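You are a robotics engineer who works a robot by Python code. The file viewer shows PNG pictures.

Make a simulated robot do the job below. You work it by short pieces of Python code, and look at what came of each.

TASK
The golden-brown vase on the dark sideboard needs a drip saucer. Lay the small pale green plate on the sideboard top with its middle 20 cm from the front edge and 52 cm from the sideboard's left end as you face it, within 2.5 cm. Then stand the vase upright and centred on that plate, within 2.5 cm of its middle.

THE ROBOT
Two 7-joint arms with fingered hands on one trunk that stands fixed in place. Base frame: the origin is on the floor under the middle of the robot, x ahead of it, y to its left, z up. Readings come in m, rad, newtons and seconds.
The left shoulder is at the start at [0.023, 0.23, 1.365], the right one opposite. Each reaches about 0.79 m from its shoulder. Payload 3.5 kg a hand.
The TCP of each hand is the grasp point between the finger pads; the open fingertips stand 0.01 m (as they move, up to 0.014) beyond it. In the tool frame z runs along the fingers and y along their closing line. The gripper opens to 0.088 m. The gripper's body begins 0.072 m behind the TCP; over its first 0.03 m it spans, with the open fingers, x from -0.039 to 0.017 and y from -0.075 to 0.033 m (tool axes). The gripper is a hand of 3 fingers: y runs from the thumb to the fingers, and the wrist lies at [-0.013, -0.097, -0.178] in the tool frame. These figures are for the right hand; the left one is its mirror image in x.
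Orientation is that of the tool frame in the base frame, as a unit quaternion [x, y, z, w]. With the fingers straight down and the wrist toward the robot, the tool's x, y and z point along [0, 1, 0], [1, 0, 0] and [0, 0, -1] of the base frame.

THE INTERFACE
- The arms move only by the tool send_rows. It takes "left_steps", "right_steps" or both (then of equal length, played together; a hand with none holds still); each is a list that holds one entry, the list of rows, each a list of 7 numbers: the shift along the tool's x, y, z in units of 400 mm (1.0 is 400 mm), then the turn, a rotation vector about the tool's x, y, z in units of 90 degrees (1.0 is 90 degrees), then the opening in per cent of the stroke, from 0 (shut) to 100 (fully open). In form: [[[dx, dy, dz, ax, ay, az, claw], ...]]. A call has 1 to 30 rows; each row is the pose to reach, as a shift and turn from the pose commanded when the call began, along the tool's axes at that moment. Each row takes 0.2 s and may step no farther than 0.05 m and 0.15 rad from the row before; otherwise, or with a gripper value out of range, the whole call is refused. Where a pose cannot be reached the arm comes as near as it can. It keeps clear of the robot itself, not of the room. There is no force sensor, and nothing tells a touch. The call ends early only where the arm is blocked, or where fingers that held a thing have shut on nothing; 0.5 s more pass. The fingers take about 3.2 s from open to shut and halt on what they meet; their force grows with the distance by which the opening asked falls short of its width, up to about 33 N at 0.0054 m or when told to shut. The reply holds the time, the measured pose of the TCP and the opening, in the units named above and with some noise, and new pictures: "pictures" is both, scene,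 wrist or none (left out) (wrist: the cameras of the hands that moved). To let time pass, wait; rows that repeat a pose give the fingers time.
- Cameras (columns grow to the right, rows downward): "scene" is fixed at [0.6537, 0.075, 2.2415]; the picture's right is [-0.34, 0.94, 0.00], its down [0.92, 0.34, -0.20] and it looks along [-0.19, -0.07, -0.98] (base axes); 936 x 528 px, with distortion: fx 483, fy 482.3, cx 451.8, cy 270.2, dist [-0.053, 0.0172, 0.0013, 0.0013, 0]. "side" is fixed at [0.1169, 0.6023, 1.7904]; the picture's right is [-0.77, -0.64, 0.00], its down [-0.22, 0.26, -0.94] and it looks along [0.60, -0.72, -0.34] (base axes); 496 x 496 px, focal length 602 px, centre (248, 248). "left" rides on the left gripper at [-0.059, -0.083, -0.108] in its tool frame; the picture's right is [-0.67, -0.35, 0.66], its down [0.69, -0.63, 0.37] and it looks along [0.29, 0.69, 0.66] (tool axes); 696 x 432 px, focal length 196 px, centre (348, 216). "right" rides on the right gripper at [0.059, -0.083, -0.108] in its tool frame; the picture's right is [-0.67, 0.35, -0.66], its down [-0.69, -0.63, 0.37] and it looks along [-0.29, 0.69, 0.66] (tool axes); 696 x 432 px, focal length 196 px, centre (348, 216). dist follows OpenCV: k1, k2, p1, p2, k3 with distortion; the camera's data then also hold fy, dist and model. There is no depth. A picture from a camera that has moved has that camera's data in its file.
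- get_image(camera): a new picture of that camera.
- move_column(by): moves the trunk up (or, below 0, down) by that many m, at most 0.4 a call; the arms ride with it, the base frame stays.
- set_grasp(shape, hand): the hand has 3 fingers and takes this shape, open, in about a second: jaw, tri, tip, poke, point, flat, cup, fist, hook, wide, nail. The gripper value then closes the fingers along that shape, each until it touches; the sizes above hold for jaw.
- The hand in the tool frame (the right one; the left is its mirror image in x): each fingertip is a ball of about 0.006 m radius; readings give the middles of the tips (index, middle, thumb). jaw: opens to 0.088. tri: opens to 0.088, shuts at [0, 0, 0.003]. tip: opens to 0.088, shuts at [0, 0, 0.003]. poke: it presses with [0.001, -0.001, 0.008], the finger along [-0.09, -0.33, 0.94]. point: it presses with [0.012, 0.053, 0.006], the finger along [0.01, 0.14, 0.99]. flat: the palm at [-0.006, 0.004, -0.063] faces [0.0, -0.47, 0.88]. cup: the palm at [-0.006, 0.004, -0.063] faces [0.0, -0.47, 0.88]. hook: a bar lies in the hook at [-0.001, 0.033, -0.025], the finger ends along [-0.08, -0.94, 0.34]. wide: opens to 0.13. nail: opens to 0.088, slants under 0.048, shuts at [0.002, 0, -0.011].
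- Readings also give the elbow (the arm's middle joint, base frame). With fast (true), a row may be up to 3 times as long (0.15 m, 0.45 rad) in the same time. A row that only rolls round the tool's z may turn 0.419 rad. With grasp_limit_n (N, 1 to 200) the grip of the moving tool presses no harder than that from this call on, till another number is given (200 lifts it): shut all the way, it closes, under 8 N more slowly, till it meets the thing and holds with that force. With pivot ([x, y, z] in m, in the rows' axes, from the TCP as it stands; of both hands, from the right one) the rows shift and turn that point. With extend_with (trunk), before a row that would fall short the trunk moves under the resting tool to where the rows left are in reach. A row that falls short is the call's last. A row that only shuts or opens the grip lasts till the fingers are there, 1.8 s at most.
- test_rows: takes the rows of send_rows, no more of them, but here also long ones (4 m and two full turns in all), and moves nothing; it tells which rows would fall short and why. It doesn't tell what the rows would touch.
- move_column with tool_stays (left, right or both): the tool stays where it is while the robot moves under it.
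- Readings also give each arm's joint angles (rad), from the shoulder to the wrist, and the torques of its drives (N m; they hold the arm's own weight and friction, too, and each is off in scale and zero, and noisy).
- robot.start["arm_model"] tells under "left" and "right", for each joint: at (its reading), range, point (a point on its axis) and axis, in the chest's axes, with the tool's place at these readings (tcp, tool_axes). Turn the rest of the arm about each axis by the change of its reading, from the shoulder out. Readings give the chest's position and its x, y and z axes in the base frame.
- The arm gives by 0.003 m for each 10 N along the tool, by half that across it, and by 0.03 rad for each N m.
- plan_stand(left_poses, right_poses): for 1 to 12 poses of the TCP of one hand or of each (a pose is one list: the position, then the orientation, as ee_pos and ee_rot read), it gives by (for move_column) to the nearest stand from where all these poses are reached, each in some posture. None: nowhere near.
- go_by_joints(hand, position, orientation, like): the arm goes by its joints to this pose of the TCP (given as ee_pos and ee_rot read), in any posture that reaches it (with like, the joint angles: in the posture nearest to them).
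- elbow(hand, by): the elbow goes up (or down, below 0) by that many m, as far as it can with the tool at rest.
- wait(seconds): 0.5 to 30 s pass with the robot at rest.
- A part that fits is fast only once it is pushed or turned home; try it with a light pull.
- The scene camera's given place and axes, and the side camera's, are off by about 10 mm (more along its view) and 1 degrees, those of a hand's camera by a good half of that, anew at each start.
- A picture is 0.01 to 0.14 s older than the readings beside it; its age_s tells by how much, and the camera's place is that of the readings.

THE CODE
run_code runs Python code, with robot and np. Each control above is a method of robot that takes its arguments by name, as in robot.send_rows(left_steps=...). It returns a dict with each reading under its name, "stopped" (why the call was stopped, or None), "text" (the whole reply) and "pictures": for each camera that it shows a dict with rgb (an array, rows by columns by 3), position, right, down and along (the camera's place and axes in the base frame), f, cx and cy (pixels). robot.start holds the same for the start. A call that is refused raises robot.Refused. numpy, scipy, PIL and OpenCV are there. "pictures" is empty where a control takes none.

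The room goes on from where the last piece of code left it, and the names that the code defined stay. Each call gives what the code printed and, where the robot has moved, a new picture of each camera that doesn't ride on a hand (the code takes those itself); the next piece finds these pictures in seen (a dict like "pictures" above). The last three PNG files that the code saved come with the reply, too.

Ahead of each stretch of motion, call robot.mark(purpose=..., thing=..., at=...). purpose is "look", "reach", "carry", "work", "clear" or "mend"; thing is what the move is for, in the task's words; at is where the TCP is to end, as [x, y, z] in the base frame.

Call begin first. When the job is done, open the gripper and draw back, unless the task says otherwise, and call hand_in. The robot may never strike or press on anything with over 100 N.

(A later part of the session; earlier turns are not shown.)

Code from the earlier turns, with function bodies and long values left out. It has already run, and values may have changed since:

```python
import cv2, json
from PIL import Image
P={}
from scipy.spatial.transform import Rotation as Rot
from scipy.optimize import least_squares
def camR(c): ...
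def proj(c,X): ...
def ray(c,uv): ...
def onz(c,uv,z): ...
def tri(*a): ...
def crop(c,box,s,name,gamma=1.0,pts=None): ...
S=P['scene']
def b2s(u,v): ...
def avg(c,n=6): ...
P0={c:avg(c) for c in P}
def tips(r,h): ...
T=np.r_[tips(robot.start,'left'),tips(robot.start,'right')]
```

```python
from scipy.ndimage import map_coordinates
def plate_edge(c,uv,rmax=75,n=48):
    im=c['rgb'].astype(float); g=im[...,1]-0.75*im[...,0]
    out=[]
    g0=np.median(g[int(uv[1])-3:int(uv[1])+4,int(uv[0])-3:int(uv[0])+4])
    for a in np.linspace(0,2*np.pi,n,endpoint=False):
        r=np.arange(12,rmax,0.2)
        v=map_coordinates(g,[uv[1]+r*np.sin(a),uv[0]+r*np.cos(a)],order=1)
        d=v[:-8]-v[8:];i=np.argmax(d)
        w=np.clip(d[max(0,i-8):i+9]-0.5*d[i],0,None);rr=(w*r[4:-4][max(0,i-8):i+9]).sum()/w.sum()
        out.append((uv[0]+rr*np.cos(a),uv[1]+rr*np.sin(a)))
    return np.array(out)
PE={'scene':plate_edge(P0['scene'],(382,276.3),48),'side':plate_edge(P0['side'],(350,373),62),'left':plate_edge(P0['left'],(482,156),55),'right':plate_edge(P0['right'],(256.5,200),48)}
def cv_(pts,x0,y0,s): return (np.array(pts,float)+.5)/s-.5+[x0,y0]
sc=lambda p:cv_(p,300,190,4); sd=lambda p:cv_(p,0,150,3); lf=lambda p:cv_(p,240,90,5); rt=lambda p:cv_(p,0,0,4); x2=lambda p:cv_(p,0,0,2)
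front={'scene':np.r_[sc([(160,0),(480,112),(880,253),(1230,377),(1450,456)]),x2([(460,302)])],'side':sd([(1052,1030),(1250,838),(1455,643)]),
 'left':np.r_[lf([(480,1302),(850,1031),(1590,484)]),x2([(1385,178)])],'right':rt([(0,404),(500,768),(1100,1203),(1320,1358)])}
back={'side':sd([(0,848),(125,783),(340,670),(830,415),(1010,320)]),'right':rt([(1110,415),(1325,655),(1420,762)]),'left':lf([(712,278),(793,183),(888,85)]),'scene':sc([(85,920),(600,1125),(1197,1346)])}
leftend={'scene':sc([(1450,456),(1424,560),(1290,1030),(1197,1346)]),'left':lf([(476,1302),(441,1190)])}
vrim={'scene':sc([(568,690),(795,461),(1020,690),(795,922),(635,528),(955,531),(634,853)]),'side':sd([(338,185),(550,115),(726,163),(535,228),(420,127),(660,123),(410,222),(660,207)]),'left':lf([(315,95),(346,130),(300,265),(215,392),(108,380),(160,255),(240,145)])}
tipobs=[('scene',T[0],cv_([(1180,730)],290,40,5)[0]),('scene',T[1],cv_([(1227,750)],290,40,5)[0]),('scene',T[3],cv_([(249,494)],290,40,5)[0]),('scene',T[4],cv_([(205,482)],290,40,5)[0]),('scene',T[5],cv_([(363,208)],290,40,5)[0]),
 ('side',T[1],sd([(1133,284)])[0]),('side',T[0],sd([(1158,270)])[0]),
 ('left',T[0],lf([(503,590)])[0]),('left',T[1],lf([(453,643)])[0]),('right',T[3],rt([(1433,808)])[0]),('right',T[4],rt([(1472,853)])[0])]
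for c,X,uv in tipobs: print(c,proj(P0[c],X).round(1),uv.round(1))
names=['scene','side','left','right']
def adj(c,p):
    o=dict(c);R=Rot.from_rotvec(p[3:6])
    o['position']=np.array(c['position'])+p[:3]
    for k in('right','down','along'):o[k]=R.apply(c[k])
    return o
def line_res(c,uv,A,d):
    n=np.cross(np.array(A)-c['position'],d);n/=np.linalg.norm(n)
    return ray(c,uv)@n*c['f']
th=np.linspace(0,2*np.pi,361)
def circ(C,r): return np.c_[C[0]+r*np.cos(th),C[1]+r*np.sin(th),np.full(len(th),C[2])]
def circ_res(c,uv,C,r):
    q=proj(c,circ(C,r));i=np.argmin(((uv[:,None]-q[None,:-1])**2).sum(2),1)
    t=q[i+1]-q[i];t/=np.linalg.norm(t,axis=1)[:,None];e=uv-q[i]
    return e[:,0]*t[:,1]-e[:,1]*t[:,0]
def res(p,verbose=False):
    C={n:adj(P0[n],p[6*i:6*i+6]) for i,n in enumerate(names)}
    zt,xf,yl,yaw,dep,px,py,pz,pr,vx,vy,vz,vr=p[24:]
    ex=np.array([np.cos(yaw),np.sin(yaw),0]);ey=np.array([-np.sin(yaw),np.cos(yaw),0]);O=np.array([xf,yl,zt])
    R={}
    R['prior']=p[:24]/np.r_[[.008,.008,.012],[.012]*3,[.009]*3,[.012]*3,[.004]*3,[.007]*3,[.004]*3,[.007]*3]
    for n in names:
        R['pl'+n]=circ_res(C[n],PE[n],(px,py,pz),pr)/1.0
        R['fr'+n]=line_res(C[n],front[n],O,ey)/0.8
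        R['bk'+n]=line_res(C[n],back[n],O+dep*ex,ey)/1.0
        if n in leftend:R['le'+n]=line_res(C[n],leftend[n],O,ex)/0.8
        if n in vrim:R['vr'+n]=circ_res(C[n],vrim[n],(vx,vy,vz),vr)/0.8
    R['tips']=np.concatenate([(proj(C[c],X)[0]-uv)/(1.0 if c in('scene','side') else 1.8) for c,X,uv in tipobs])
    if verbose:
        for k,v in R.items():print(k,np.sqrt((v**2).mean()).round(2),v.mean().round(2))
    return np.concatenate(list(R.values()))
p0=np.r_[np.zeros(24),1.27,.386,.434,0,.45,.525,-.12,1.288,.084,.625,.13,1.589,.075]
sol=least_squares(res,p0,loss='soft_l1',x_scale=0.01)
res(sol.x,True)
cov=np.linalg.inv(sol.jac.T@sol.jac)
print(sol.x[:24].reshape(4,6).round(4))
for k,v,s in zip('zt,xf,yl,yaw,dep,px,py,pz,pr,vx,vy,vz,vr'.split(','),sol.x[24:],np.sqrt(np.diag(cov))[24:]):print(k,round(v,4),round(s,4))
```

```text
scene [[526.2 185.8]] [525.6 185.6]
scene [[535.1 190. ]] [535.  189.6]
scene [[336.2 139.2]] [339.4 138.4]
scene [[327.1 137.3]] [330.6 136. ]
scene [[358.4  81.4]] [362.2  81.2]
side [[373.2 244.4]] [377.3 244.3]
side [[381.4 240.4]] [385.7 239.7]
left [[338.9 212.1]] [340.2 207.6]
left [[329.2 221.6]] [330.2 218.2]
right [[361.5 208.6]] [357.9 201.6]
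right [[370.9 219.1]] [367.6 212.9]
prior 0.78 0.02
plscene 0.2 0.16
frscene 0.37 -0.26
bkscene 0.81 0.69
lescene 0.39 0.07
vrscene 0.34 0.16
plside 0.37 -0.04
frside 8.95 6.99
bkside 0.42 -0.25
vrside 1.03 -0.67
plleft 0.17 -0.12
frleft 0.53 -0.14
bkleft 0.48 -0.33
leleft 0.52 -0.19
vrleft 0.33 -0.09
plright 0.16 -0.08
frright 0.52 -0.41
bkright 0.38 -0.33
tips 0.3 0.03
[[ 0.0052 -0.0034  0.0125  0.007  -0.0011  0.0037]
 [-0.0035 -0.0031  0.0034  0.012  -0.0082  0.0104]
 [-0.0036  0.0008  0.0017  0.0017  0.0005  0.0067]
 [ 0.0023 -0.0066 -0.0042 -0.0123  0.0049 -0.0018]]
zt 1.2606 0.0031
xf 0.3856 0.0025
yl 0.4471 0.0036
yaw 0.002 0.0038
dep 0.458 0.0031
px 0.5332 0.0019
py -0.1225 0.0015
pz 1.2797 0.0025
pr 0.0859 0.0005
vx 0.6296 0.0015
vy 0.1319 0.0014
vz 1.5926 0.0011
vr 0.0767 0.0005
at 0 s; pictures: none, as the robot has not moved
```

```python
front['side']=sd([(1098,1037),(1455,643)])
sol=least_squares(res,sol.x,loss='soft_l1',x_scale=0.01)
res(sol.x,True)
print(sol.x[24:].round(4))
dp={n:sol.x[6*i:6*i+6] for i,n in enumerate(names)}
C0={n:adj(P0[n],dp[n]) for n in names}
zt,xf,yl,yaw,dep,px,py,pz,pr,vx,vy,vz,vr=sol.x[24:]
def sil(c,uv):
    out=[]
    for d in ray(c,uv):
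        p=c['position'];t=((vx-p[0])*d[0]+(vy-p[1])*d[1])/(d[0]**2+d[1]**2);X=p+t*d
        out.append((np.hypot(X[0]-vx,X[1]-vy),X[2]-zt))
    return np.round(out,4)
print(sil(C0['side'],sd([(400,235),(437,303),(425,372),(300,480),(305,585),(350,675),(415,830),(430,900),(674,218),(647,290),(663,355),(796,450),(801,550),(725,810),(715,880)])))
prof=[(0.068,0),(0.071,0.02),(0.1,0.16),(0.103,0.205),(0.094,0.217),(0.049,0.255),(0.043,0.28),(0.055,0.31),(vr,vz-zt)]
pts=np.concatenate([circ((vx,vy,zt+h),r)[::3] for r,h in prof]+[circ((px,py,pz),pr)[::4],circ((px,py,zt+.004),.052)[::4]])
crop(C0['side'],(0,150,496,496),3,'a.png',0.7,proj(C0['side'],pts))
crop(C0['scene'],(300,190,700,528),4,'b.png',0.8,proj(C0['scene'],pts))
crop(C0['side'],(280,330,420,420),10,'c.png',0.6)
```

```text
prior 0.78 0.04
plscene 0.19 0.15
frscene 0.31 -0.21
bkscene 0.67 0.5
lescene 0.35 0.09
vrscene 0.34 0.13
plside 0.36 -0.01
frside 0.81 0.73
bkside 0.28 -0.16
vrside 0.98 -0.62
plleft 0.17 -0.13
frleft 0.46 0.06
bkleft 0.46 -0.29
leleft 0.57 -0.3
vrleft 0.31 -0.06
plright 0.15 -0.09
frright 0.36 -0.2
bkright 0.32 -0.26
tips 0.29 0.06
[ 1.2602  0.3843  0.4466  0.0029  0.4584  0.5326 -0.1224  1.2801  0.0858
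  0.6292  0.1319  1.5924  0.0766]
[[ 0.054   0.3079]
 [ 0.0416  0.2777]
 [ 0.0486  0.2484]
 [ 0.1023  0.2091]
 [ 0.1049  0.1613]
 [ 0.0905  0.1142]
 [ 0.0694  0.0289]
 [ 0.0656 -0.0103]
 [ 0.0553  0.3092]
 [ 0.0434  0.2784]
 [ 0.0491  0.2496]
 [ 0.1039  0.208 ]
 [ 0.1058  0.161 ]
 [ 0.0709  0.0252]
 [ 0.0656 -0.0138]]
at 0 s; pictures: a.png, b.png, c.png
```

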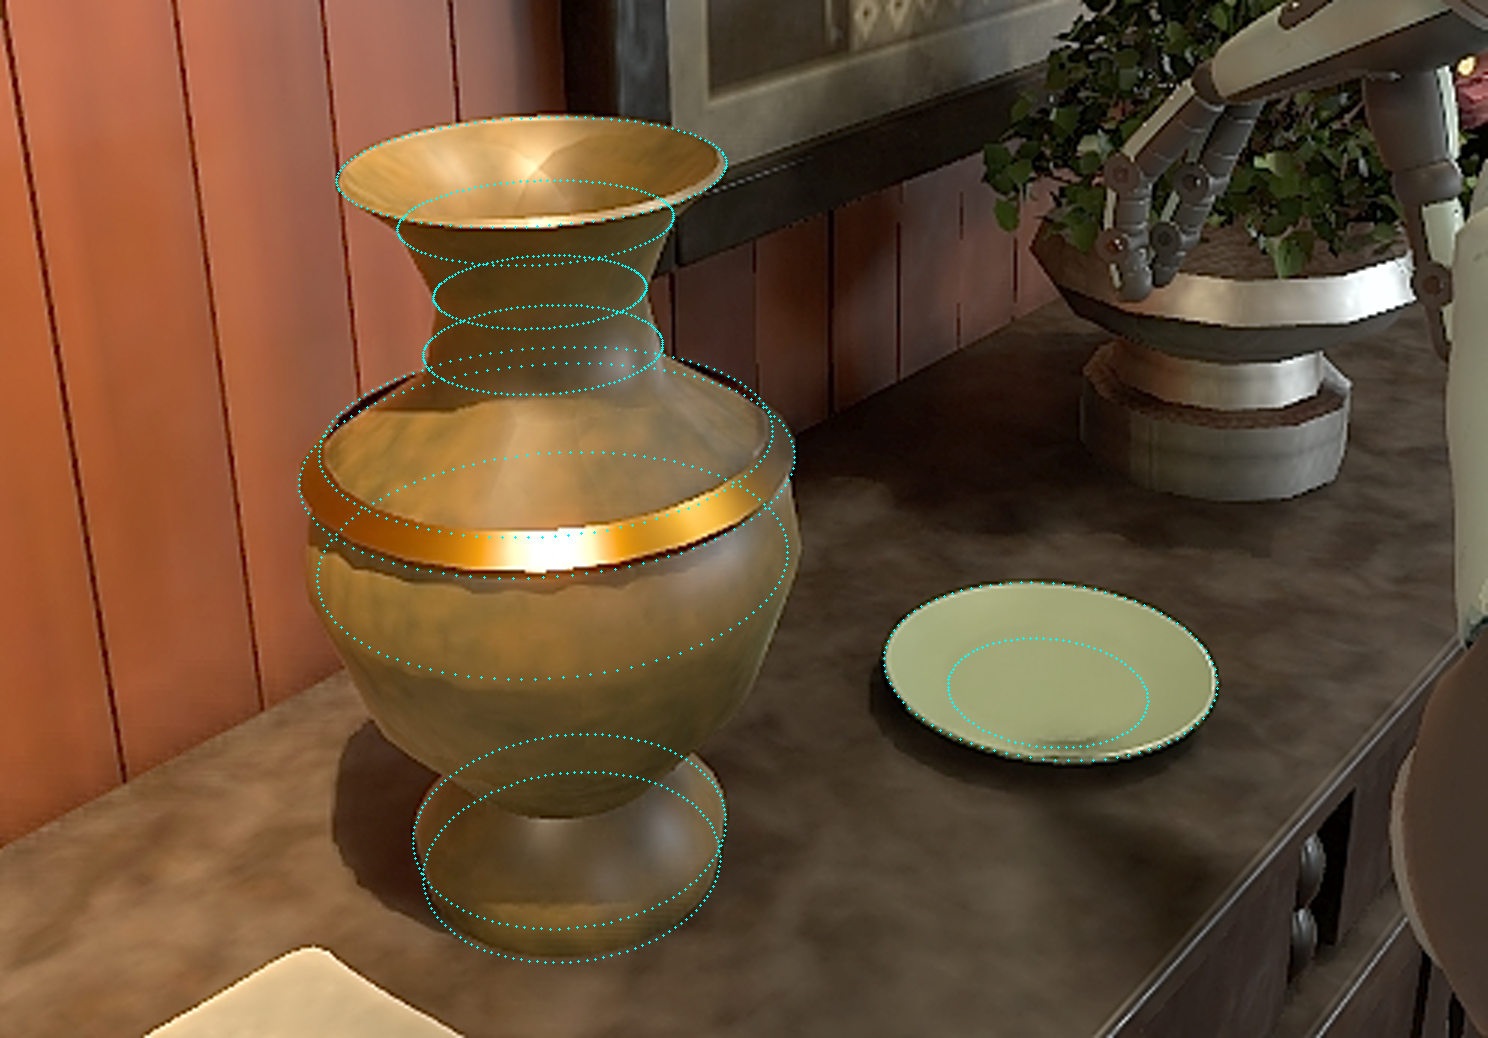

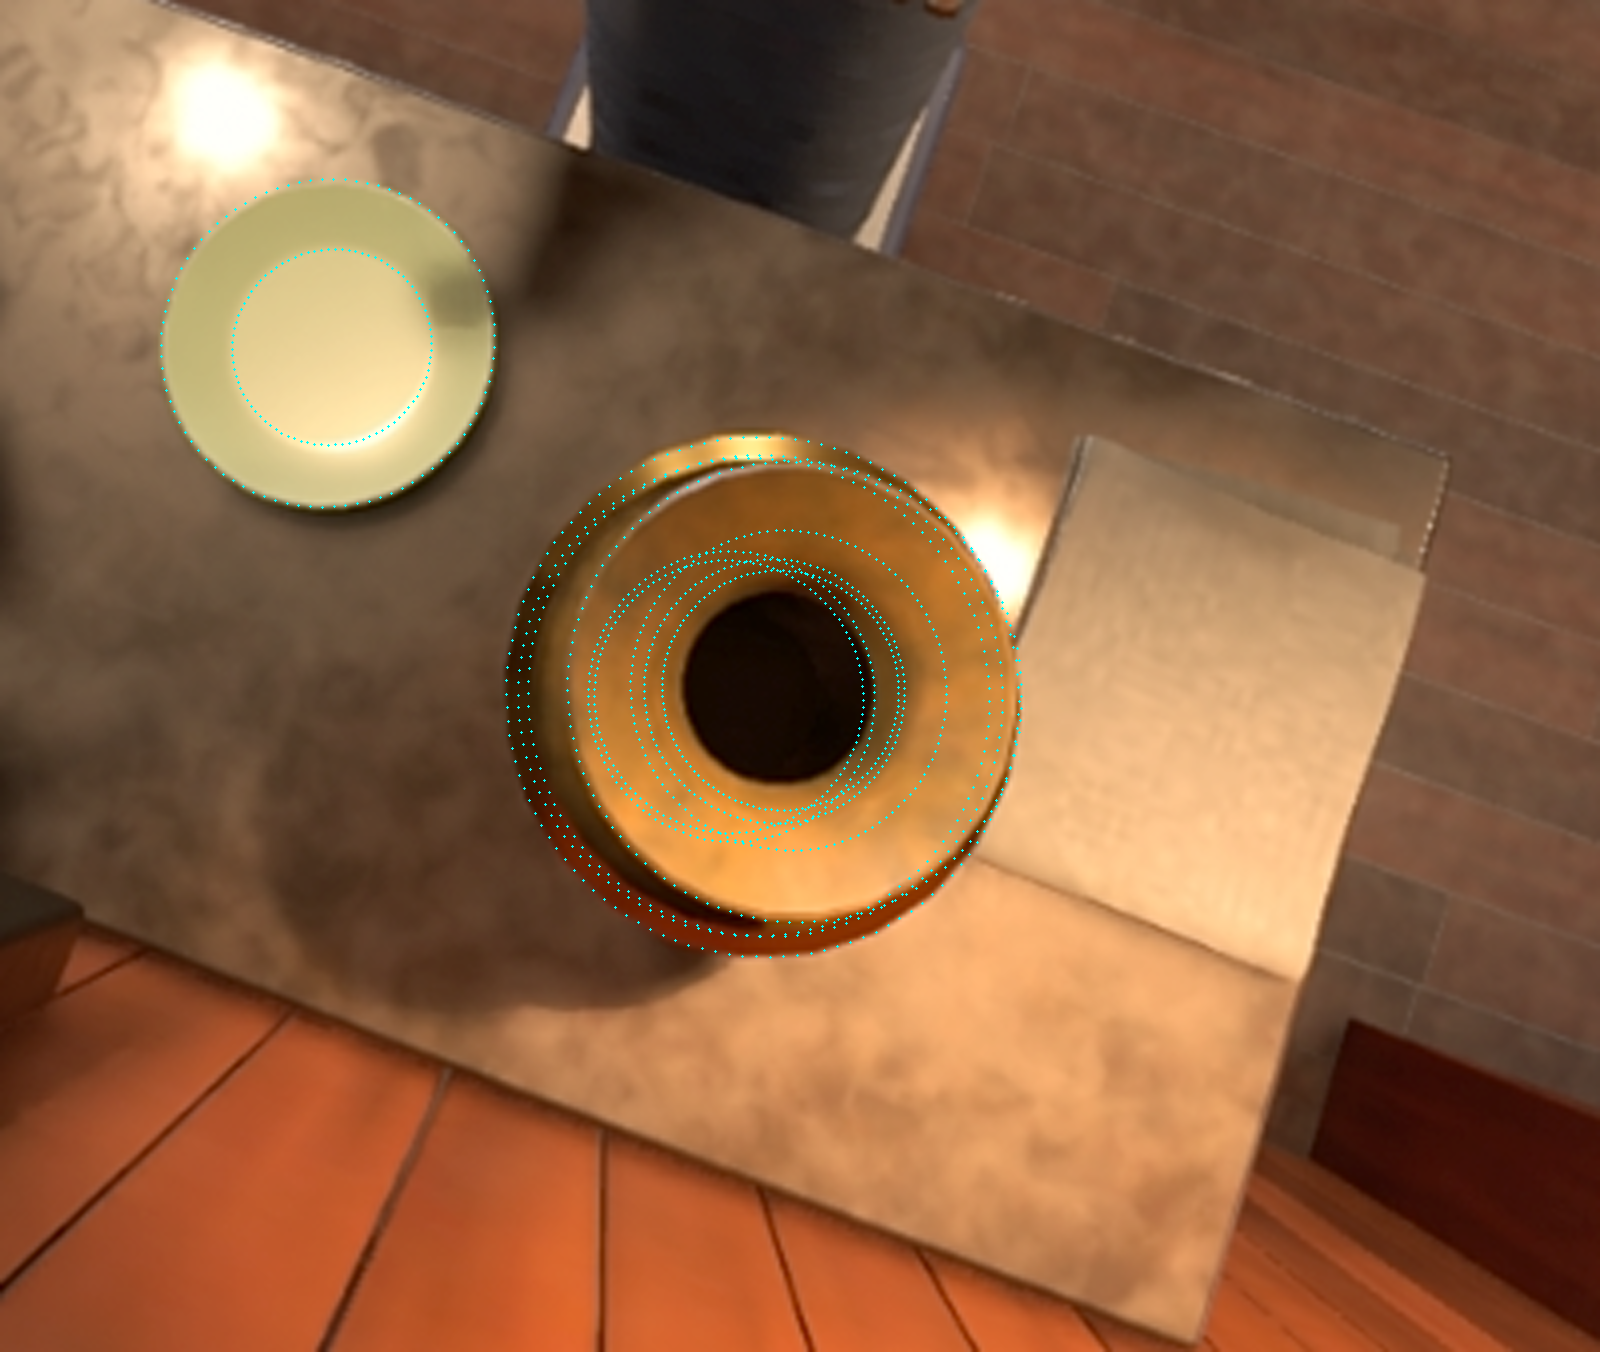

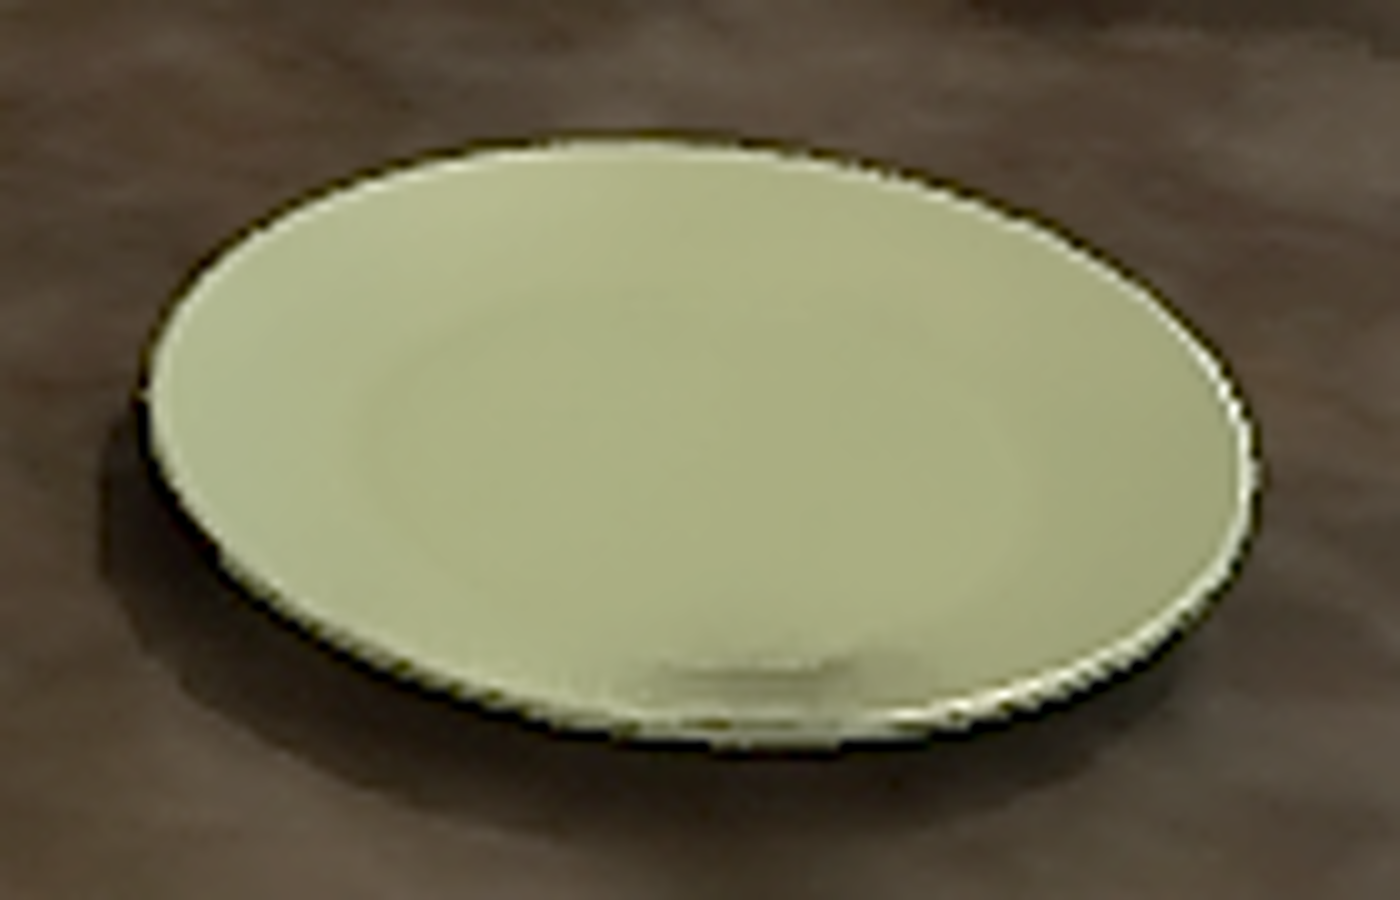

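```python
from scipy.spatial.transform import Slerp
from scipy.interpolate import CubicSpline
ex=np.array([np.cos(yaw),np.sin(yaw),0]);ey=np.array([-np.sin(yaw),np.cos(yaw),0])
goal=np.array([xf,yl,zt])+0.20*ex-0.52*ey
print('goal',goal)
print('flower',tri((C0['scene'],(177,149.5)),(C0['side'],(447,108)),(C0['right'],(453,289))))
print('foliage',onz(C0['scene'],[(258,205),(258,262)],1.45))
cmd={h:(np.array(robot.start[h+'_ee_pos']),Rot.from_quat(robot.start[h+'_ee_rot'])) for h in('left','right')}
def bez(ctrl,s):
    c=[np.array(x,float) for x in ctrl]
    while len(c)>1:c=[a*(1-s)+b*s for a,b in zip(c[:-1],c[1:])]
    return c[0]
def ease(n):
    t=np.arange(1,n+1)/n;return 0.35*t+0.65*(3*t**2-2*t**3)
def seg(p0,R0,ctrl,R1,n,claw):
    sl=Slerp([0,1],Rot.concatenate([R0,R1]))
    return [(bez([p0]+list(ctrl),s),sl(min(s,1)),claw) for s in ease(n)]
def rows(h,path):
    p0,R0=cmd[h]
    return [[list(map(float,np.r_[R0.inv().apply(p-p0)/0.4,(R0.inv()*R).as_rotvec()/(np.pi/2),c])) for p,R,c in path]]
def show(r,h):
    print('t',r['time'],'stopped',r['stopped'])
    for k in('ee_pos','ee_rot','opening','fingertips','joint angles','joint torques','elbow'):print(' ',h,k,r[h+'_'+k])
    print('  cmd',cmd[h][0].round(4),'rot err',(Rot.from_quat(r[h+'_ee_rot'])*cmd[h][1].inv()).as_rotvec().round(4),'chest',r['chest position'])
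def go(paths,**kw):
    r=robot.send_rows(**{h+'_steps':rows(h,p) for h,p in paths.items()},**kw)
    for h,p in paths.items():
        cmd[h]=(p[-1][0],p[-1][1]) if not r['stopped'] else (np.array(r[h+'_ee_pos']),Rot.from_quat(r[h+'_ee_rot']))
        show(r,h)
    return r
Rdown=Rot.from_matrix(np.array([[0,1,0],[1,0,0],[0,0,-1]]).T)
pl0=np.array([px,py,zt]);u=(goal-pl0);print(np.linalg.norm(u),np.degrees(np.arctan2(u[1],u[0])));u/=np.linalg.norm(u)
Rp=Rot.from_euler('z',-42,degrees=True)*Rdown
off=Rp.apply([0.081,-0.005,0])
up=np.array([0,0,1.])
pc=pl0-off+0.015*up; pe=goal-off+0.015*up
hov=pc-0.03*u+0.04*up
A=seg(*cmd['right'],[hov+0.12*up-0.01*u,hov],Rp,12,100)
B=seg(hov,Rp,[pc-0.03*u,pc-0.01*u],Rp,4,100)+seg(pc-0.01*u,Rp,[pe],Rp,8,100)
print(pc,pe,hov)
print(robot.test_rows(right_steps=rows('right',A+B))['text'])
def Rside(yawd,pitch=0):
    return Rot.from_euler('z',yawd,degrees=True)*Rot.from_euler('y',pitch,degrees=True)*Rot.from_matrix(np.array([[0,0,-1],[0,1,0],[1,0,0]]).T)
neck=np.array([vx,vy,zt+0.279])
for yw in(-20,-35,-50,-65):
    Rg=Rside(yw);zg=Rg.apply([0,0,1])
    pre=neck-0.11*zg
    L=seg(*cmd['left'],[pre-0.05*zg,pre],Rg,18,100)+seg(pre,Rg,[neck],Rg,4,100)+seg(neck,Rg,[neck+.05*up,goal+.33*up,goal+.29*up],Rg,8,100)
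    print(yw,(Rg*cmd['left'][1].inv()).magnitude(),robot.test_rows(left_steps=rows('left',L))['text'])
```

```text
goal [ 0.58581283 -0.0728174   1.26022184]
flower (array([ 0.4991162 , -0.40863011,  1.60903005]), [0.007854355220834913, 0.058998894691452794, 0.06262249403377795])
foliage [[ 0.51483551 -0.33979371  1.45      ]
 [ 0.60822329 -0.29603879  1.45      ]]
0.07273460372494195 43.02663773353021
[ 0.48215732 -0.18598739  1.27522184] [ 0.53532898 -0.13635779  1.27522184] [ 0.46022622 -0.20645754  1.31522184]
every row is in reach
right fingertips at the last pose, as now bent (base frame): [[0.573, -0.164, 1.275], [0.564, -0.175, 1.274], [0.496, -0.102, 1.276]]
-20 1.9060300890122084 every row is in reach
left fingertips at the last pose, as now bent (base frame): [[0.605, -0.027, 1.557], [0.606, -0.026, 1.543], [0.57, -0.12, 1.552]]
-35 1.785657485753072 every row is in reach
left fingertips at the last pose, as now bent (base frame): [[0.616, -0.033, 1.557], [0.617, -0.033, 1.543], [0.558, -0.114, 1.552]]
-50 1.688042544950399 every row is in reach
left fingertips at the last pose, as now bent (base frame): [[0.625, -0.042, 1.557], [0.626, -0.043, 1.543], [0.548, -0.105, 1.552]]
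-65 1.6176595846337058 every row is in reach
left fingertips at the last pose, as now bent (base frame): [[0.631, -0.053, 1.557], [0.632, -0.054, 1.543], [0.541, -0.094, 1.552]]
at 0 s; pictures: scene, side
```

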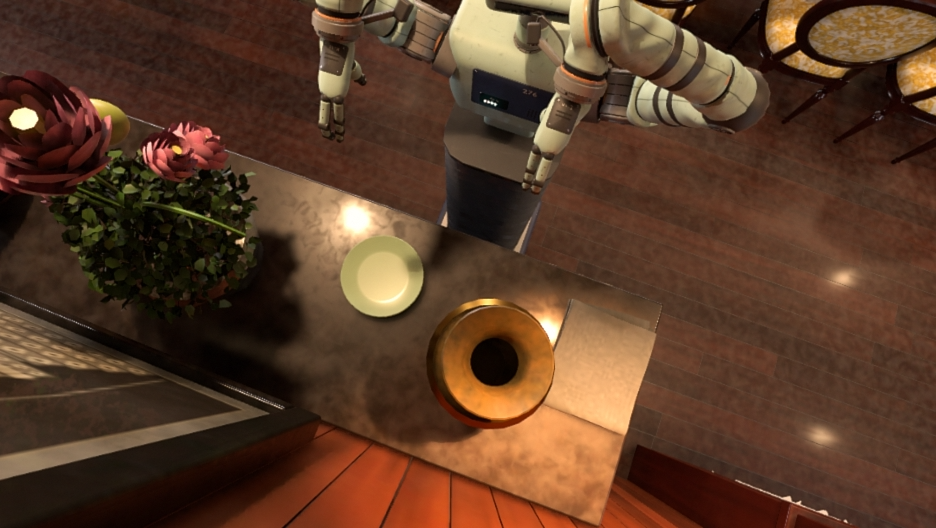

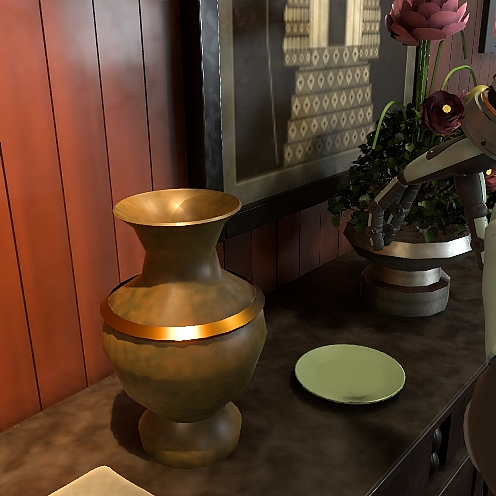

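```python
robot.mark(purpose='reach',thing='small pale green plate',at=pc.round(4).tolist())
r=go({'right':A})
# hand-camera corrections, expressed in the camera's own axes
def fix(n,c):
    if n in('scene','side'):return adj(c,dp[n])
    M=camR(c).T@camR(P0[n]);return adj(c,np.r_[M@dp[n][:3],M@dp[n][3:]])
P1={n:avg(n,4) for n in names};C1={n:fix(n,P1[n]) for n in names};r1=r
T1=tips(r,'right')
pts=np.r_[circ((px,py,pz),pr)[::4],T1,[np.array([xf,yl,zt])-s*ey for s in np.arange(0,1,.01)]]
crop(C1['right'],(0,0,696,432),2,'a.png',0.7,proj(C1['right'],pts))
crop(C1['left'],(400,60,640,260),6,'b.png',0.7,proj(C1['left'],pts))
crop(C1['scene'],(280,130,480,340),6,'c.png',0.7,proj(C1['scene'],pts))
```

```text
t 3.5 stopped None
  right ee_pos [0.4579, -0.2046, 1.3181]
  right ee_rot [0.914, 0.406, -0.002, -0.001]
  right opening 0.0876
  right fingertips [[0.0053, 0.049, 0.0024], [-0.0094, 0.0501, 0.0037], [0.0, -0.0503, 0.001]]
  right joint angles [2.115, 1.131, -1.71, 1.932, 2.161, -1.965, 2.517]
  right joint torques [11.89, 1.14, 5.07, -2.58, -0.29, -0.28, 0.06]
  right elbow [0.2244, -0.3923, 1.5236]
  cmd [ 0.4602 -0.2065  1.3152] rot err [ 0.0002  0.0045 -0.0017] chest [-0.0243, -0.0009, 1.3293]
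at 4 s; pictures: scene, side, a.png, b.png, c.png
```

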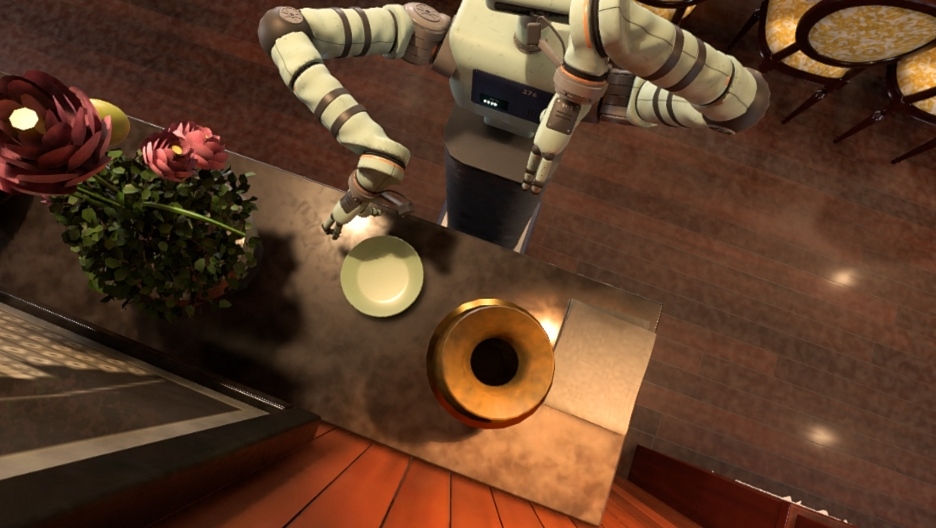

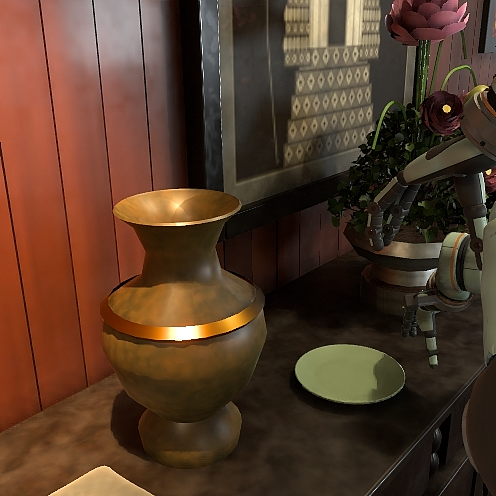

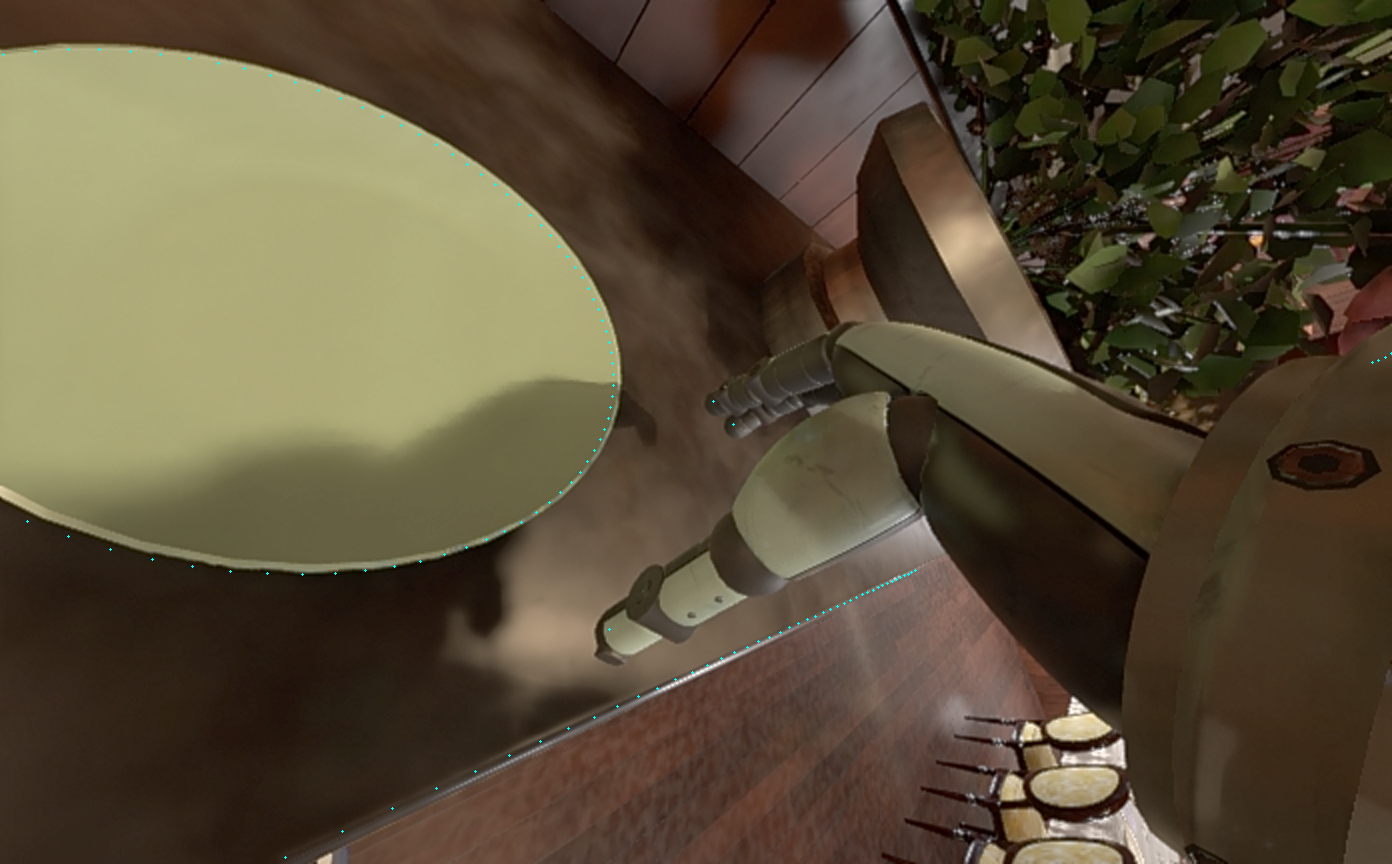

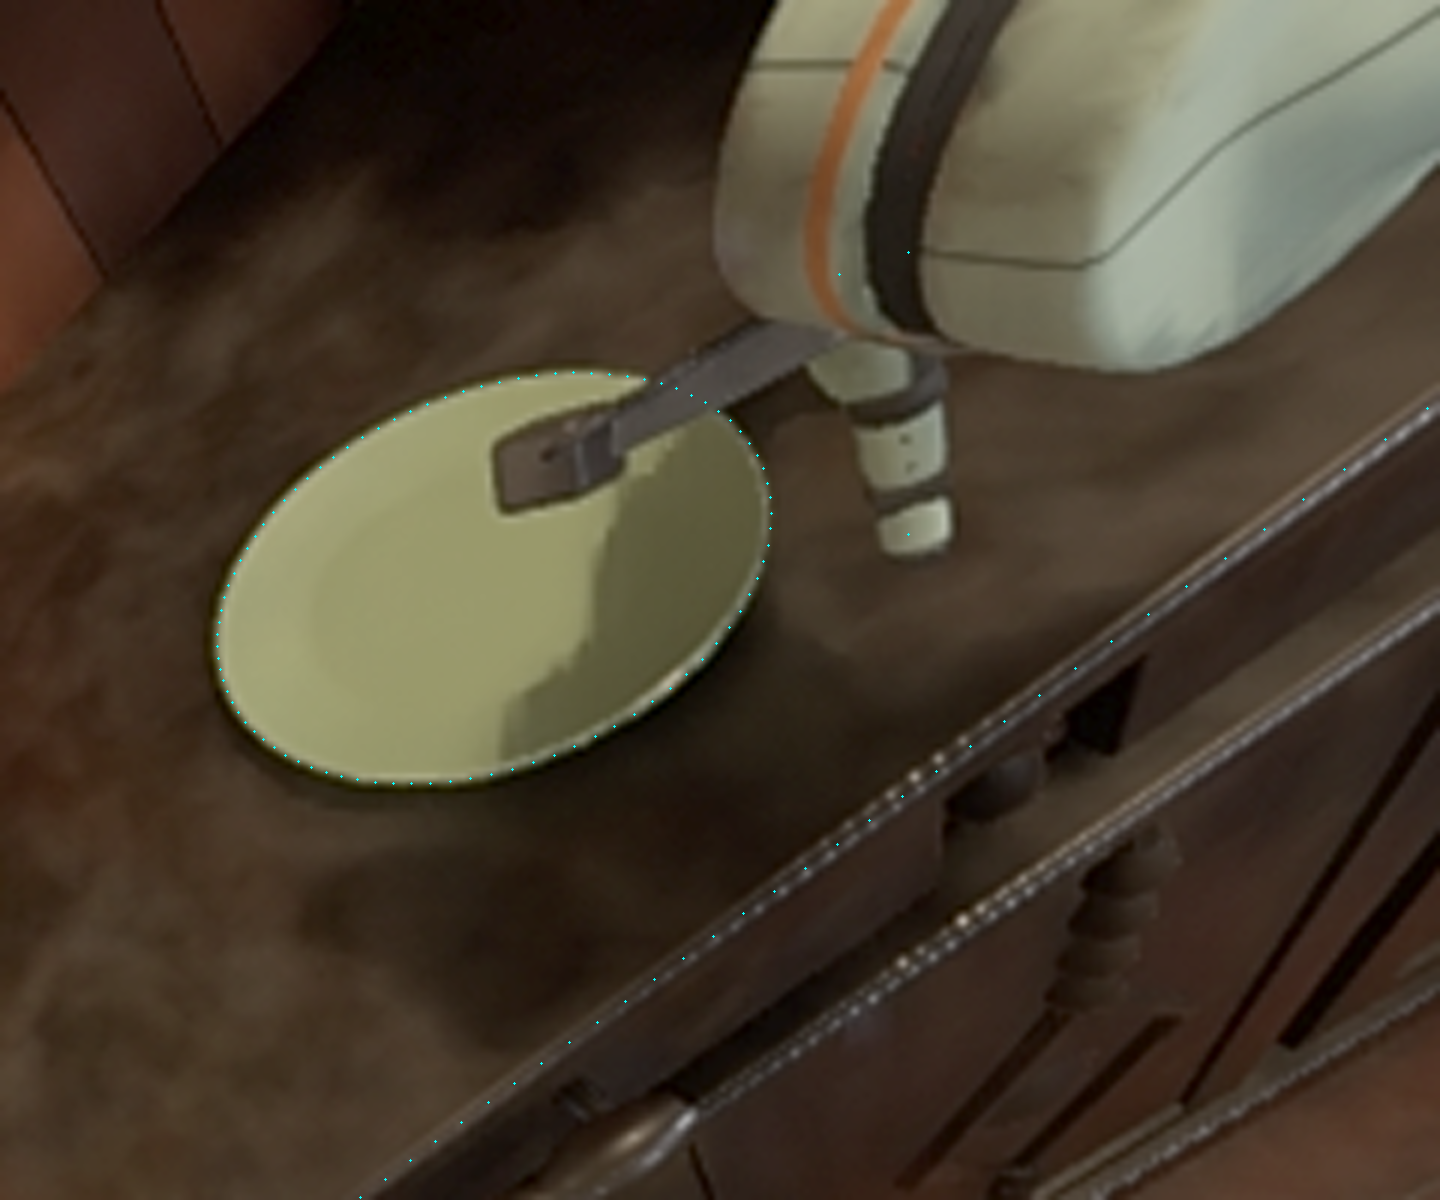

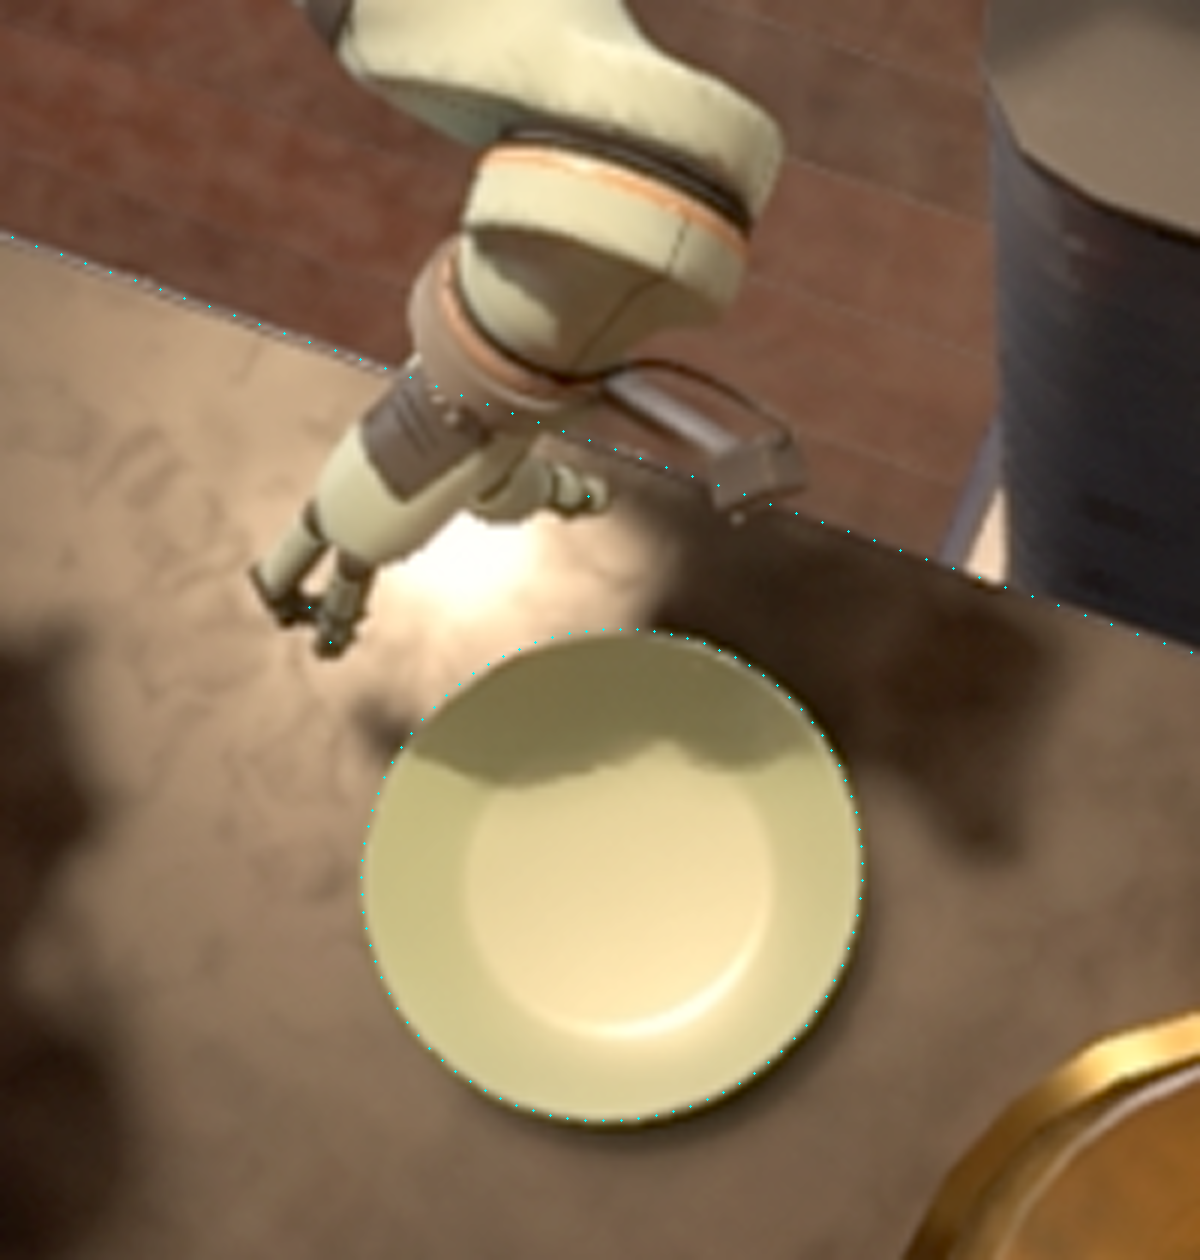

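```python
def edge_near(c,Cc,rad,w=9,step=5):
    im=c['rgb'].astype(float); g=im[...,1]-0.75*im[...,0]
    q=proj(c,circ(Cc,rad));cen=proj(c,Cc)[0];out=[]
    H,W=g.shape
    for i in range(0,360,step):
        if not(w<q[i,0]<W-w and w<q[i,1]<H-w):continue
        t=q[i+1]-q[i];n=np.array([t[1],-t[0]]);n/=np.linalg.norm(n)
        if n@(q[i]-cen)<0:n=-n
        s=np.arange(-w,w,.2);v=map_coordinates(g,[q[i,1]+s*n[1],q[i,0]+s*n[0]],order=1)
        d=v[:-8]-v[8:];j=np.argmax(d)
        if d[j]>4:out.append(q[i]+s[j+4]*n)
    return np.array(out)
E1=edge_near(C1['right'],(px,py,pz),pr)
f1=x2([(300,862),(660,688),(900,577)])
def fixp(n,c,d):
    M=camR(c).T@camR(P0[n]);return adj(c,np.r_[M@d[:3],M@d[3:]])
def res2(p,v=False):
    a=res(p[:37],v)
    c=adj(fixp('right',P1['right'],p[18:24]),p[37:43])
    zt,xf,yl,yaw,dep,px,py,pz,pr=p[24:33]
    b=circ_res(c,E1,(px,py,pz),pr)/1.5;d=line_res(c,f1,(xf,yl,zt),[-np.sin(yaw),np.cos(yaw),0])/1.5
    if v:print(np.sqrt((b**2).mean()),d)
    return np.r_[a,b,d,p[37:43]/np.r_[[.001]*3,[.003]*3]]
sol2=least_squares(res2,np.r_[sol.x,np.zeros(6)],loss='soft_l1',x_scale=.01)
res2(sol2.x,True);print(sol2.x[24:].round(4))
for i in range(3):
    q=robot.get_image(camera='side');print(q.get('right_ee_pos'),q.get('left_ee_pos'))
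```

```text
prior 0.77 -0.03
plscene 0.2 0.16
frscene 0.23 -0.09
bkscene 0.66 0.48
lescene 0.34 0.06
vrscene 0.38 0.17
plside 0.38 -0.05
frside 0.91 0.76
bkside 0.32 -0.18
vrside 1.05 -0.7
plleft 0.17 -0.13
frleft 0.45 0.05
bkleft 0.47 -0.3
leleft 0.52 -0.2
vrleft 0.29 -0.08
plright 0.14 -0.07
frright 0.35 -0.17
bkright 0.2 -0.14
tips 0.4 0.16
0.1712789360754576 [-0.96535565  0.19343714  0.18702613]
[ 1.2622e+00  3.8380e-01  4.4400e-01  3.0000e-03  4.5700e-01  5.3200e-01
 -1.2290e-01  1.2816e+00  8.5600e-02  6.2860e-01  1.3140e-01  1.5927e+00
  7.6400e-02 -2.0000e-04  8.0000e-04 -8.0000e-04  1.9000e-03  8.0000e-04
  2.0000e-04]
None None
None None
None None
at 4 s; pictures: none, as the robot has not moved
```

```python
dp={n:sol2.x[6*i:6*i+6] for i,n in enumerate(names)}
zt,xf,yl,yaw,dep,px,py,pz,pr,vx,vy,vz,vr=sol2.x[24:37]
ex=np.array([np.cos(yaw),np.sin(yaw),0]);ey=np.array([-np.sin(yaw),np.cos(yaw),0])
goal=np.array([xf,yl,zt])+0.20*ex-0.52*ey
pl0=np.array([px,py,zt]);u=goal-pl0;u/=np.linalg.norm(u)
pc=pl0-off+0.0155*up; pe=goal-off+0.0155*up
cmd['right']=(np.array(r1['right_ee_pos']),Rp)
h0=cmd['right'][0]
B=[(bez([h0,pc-0.028*u,pc-0.024*u,pc-0.006*u],s),Rp,100) for s in(0.08,0.22,0.45,0.75,1)]
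B+=[(pc-0.006*u+(pe-pc+0.006*u)*s,Rp,100) for s in(0.09,0.19,0.31,0.44,0.57,0.70,0.82,0.91,0.97,1)]
robot.mark(purpose='carry',thing='small pale green plate',at=pe.round(4).tolist())
r=go({'right':B});r2=r
C2={n:fix(n,avg(n,4)) for n in names}
T2=tips(r,'right')
pts=np.r_[circ((goal[0],goal[1],pz),pr)[::4],T2]
crop(C2['right'],(0,0,696,432),2,'a.png',0.7,proj(C2['right'],pts))
crop(C2['scene'],(300,170,500,380),6,'c.png',0.7,proj(C2['scene'],pts))
print(goal)
```

```text
t 6.7 stopped None
  right ee_pos [0.5347, -0.1388, 1.2764]
  right ee_rot [0.914, 0.406, -0.003, 0.0]
  right opening 0.0816
  right fingertips [[0.0048, 0.0502, 0.0022], [-0.0094, 0.0501, 0.0037], [0.0, -0.0503, 0.001]]
  right joint angles [1.988, 0.806, -1.696, 1.562, 2.051, -1.881, 2.442]
  right joint torques [14.62, 3.27, 5.55, -2.82, -0.42, -0.11, 0.04]
  right elbow [0.2881, -0.3159, 1.4964]
  cmd [ 0.5349 -0.1389  1.2777] rot err [-0.0024  0.0055 -0.0017] chest [-0.0241, -0.0006, 1.3293]
[ 0.58535665 -0.07538031  1.26220915]
at 12 s; pictures: scene, side, a.png, c.png
```

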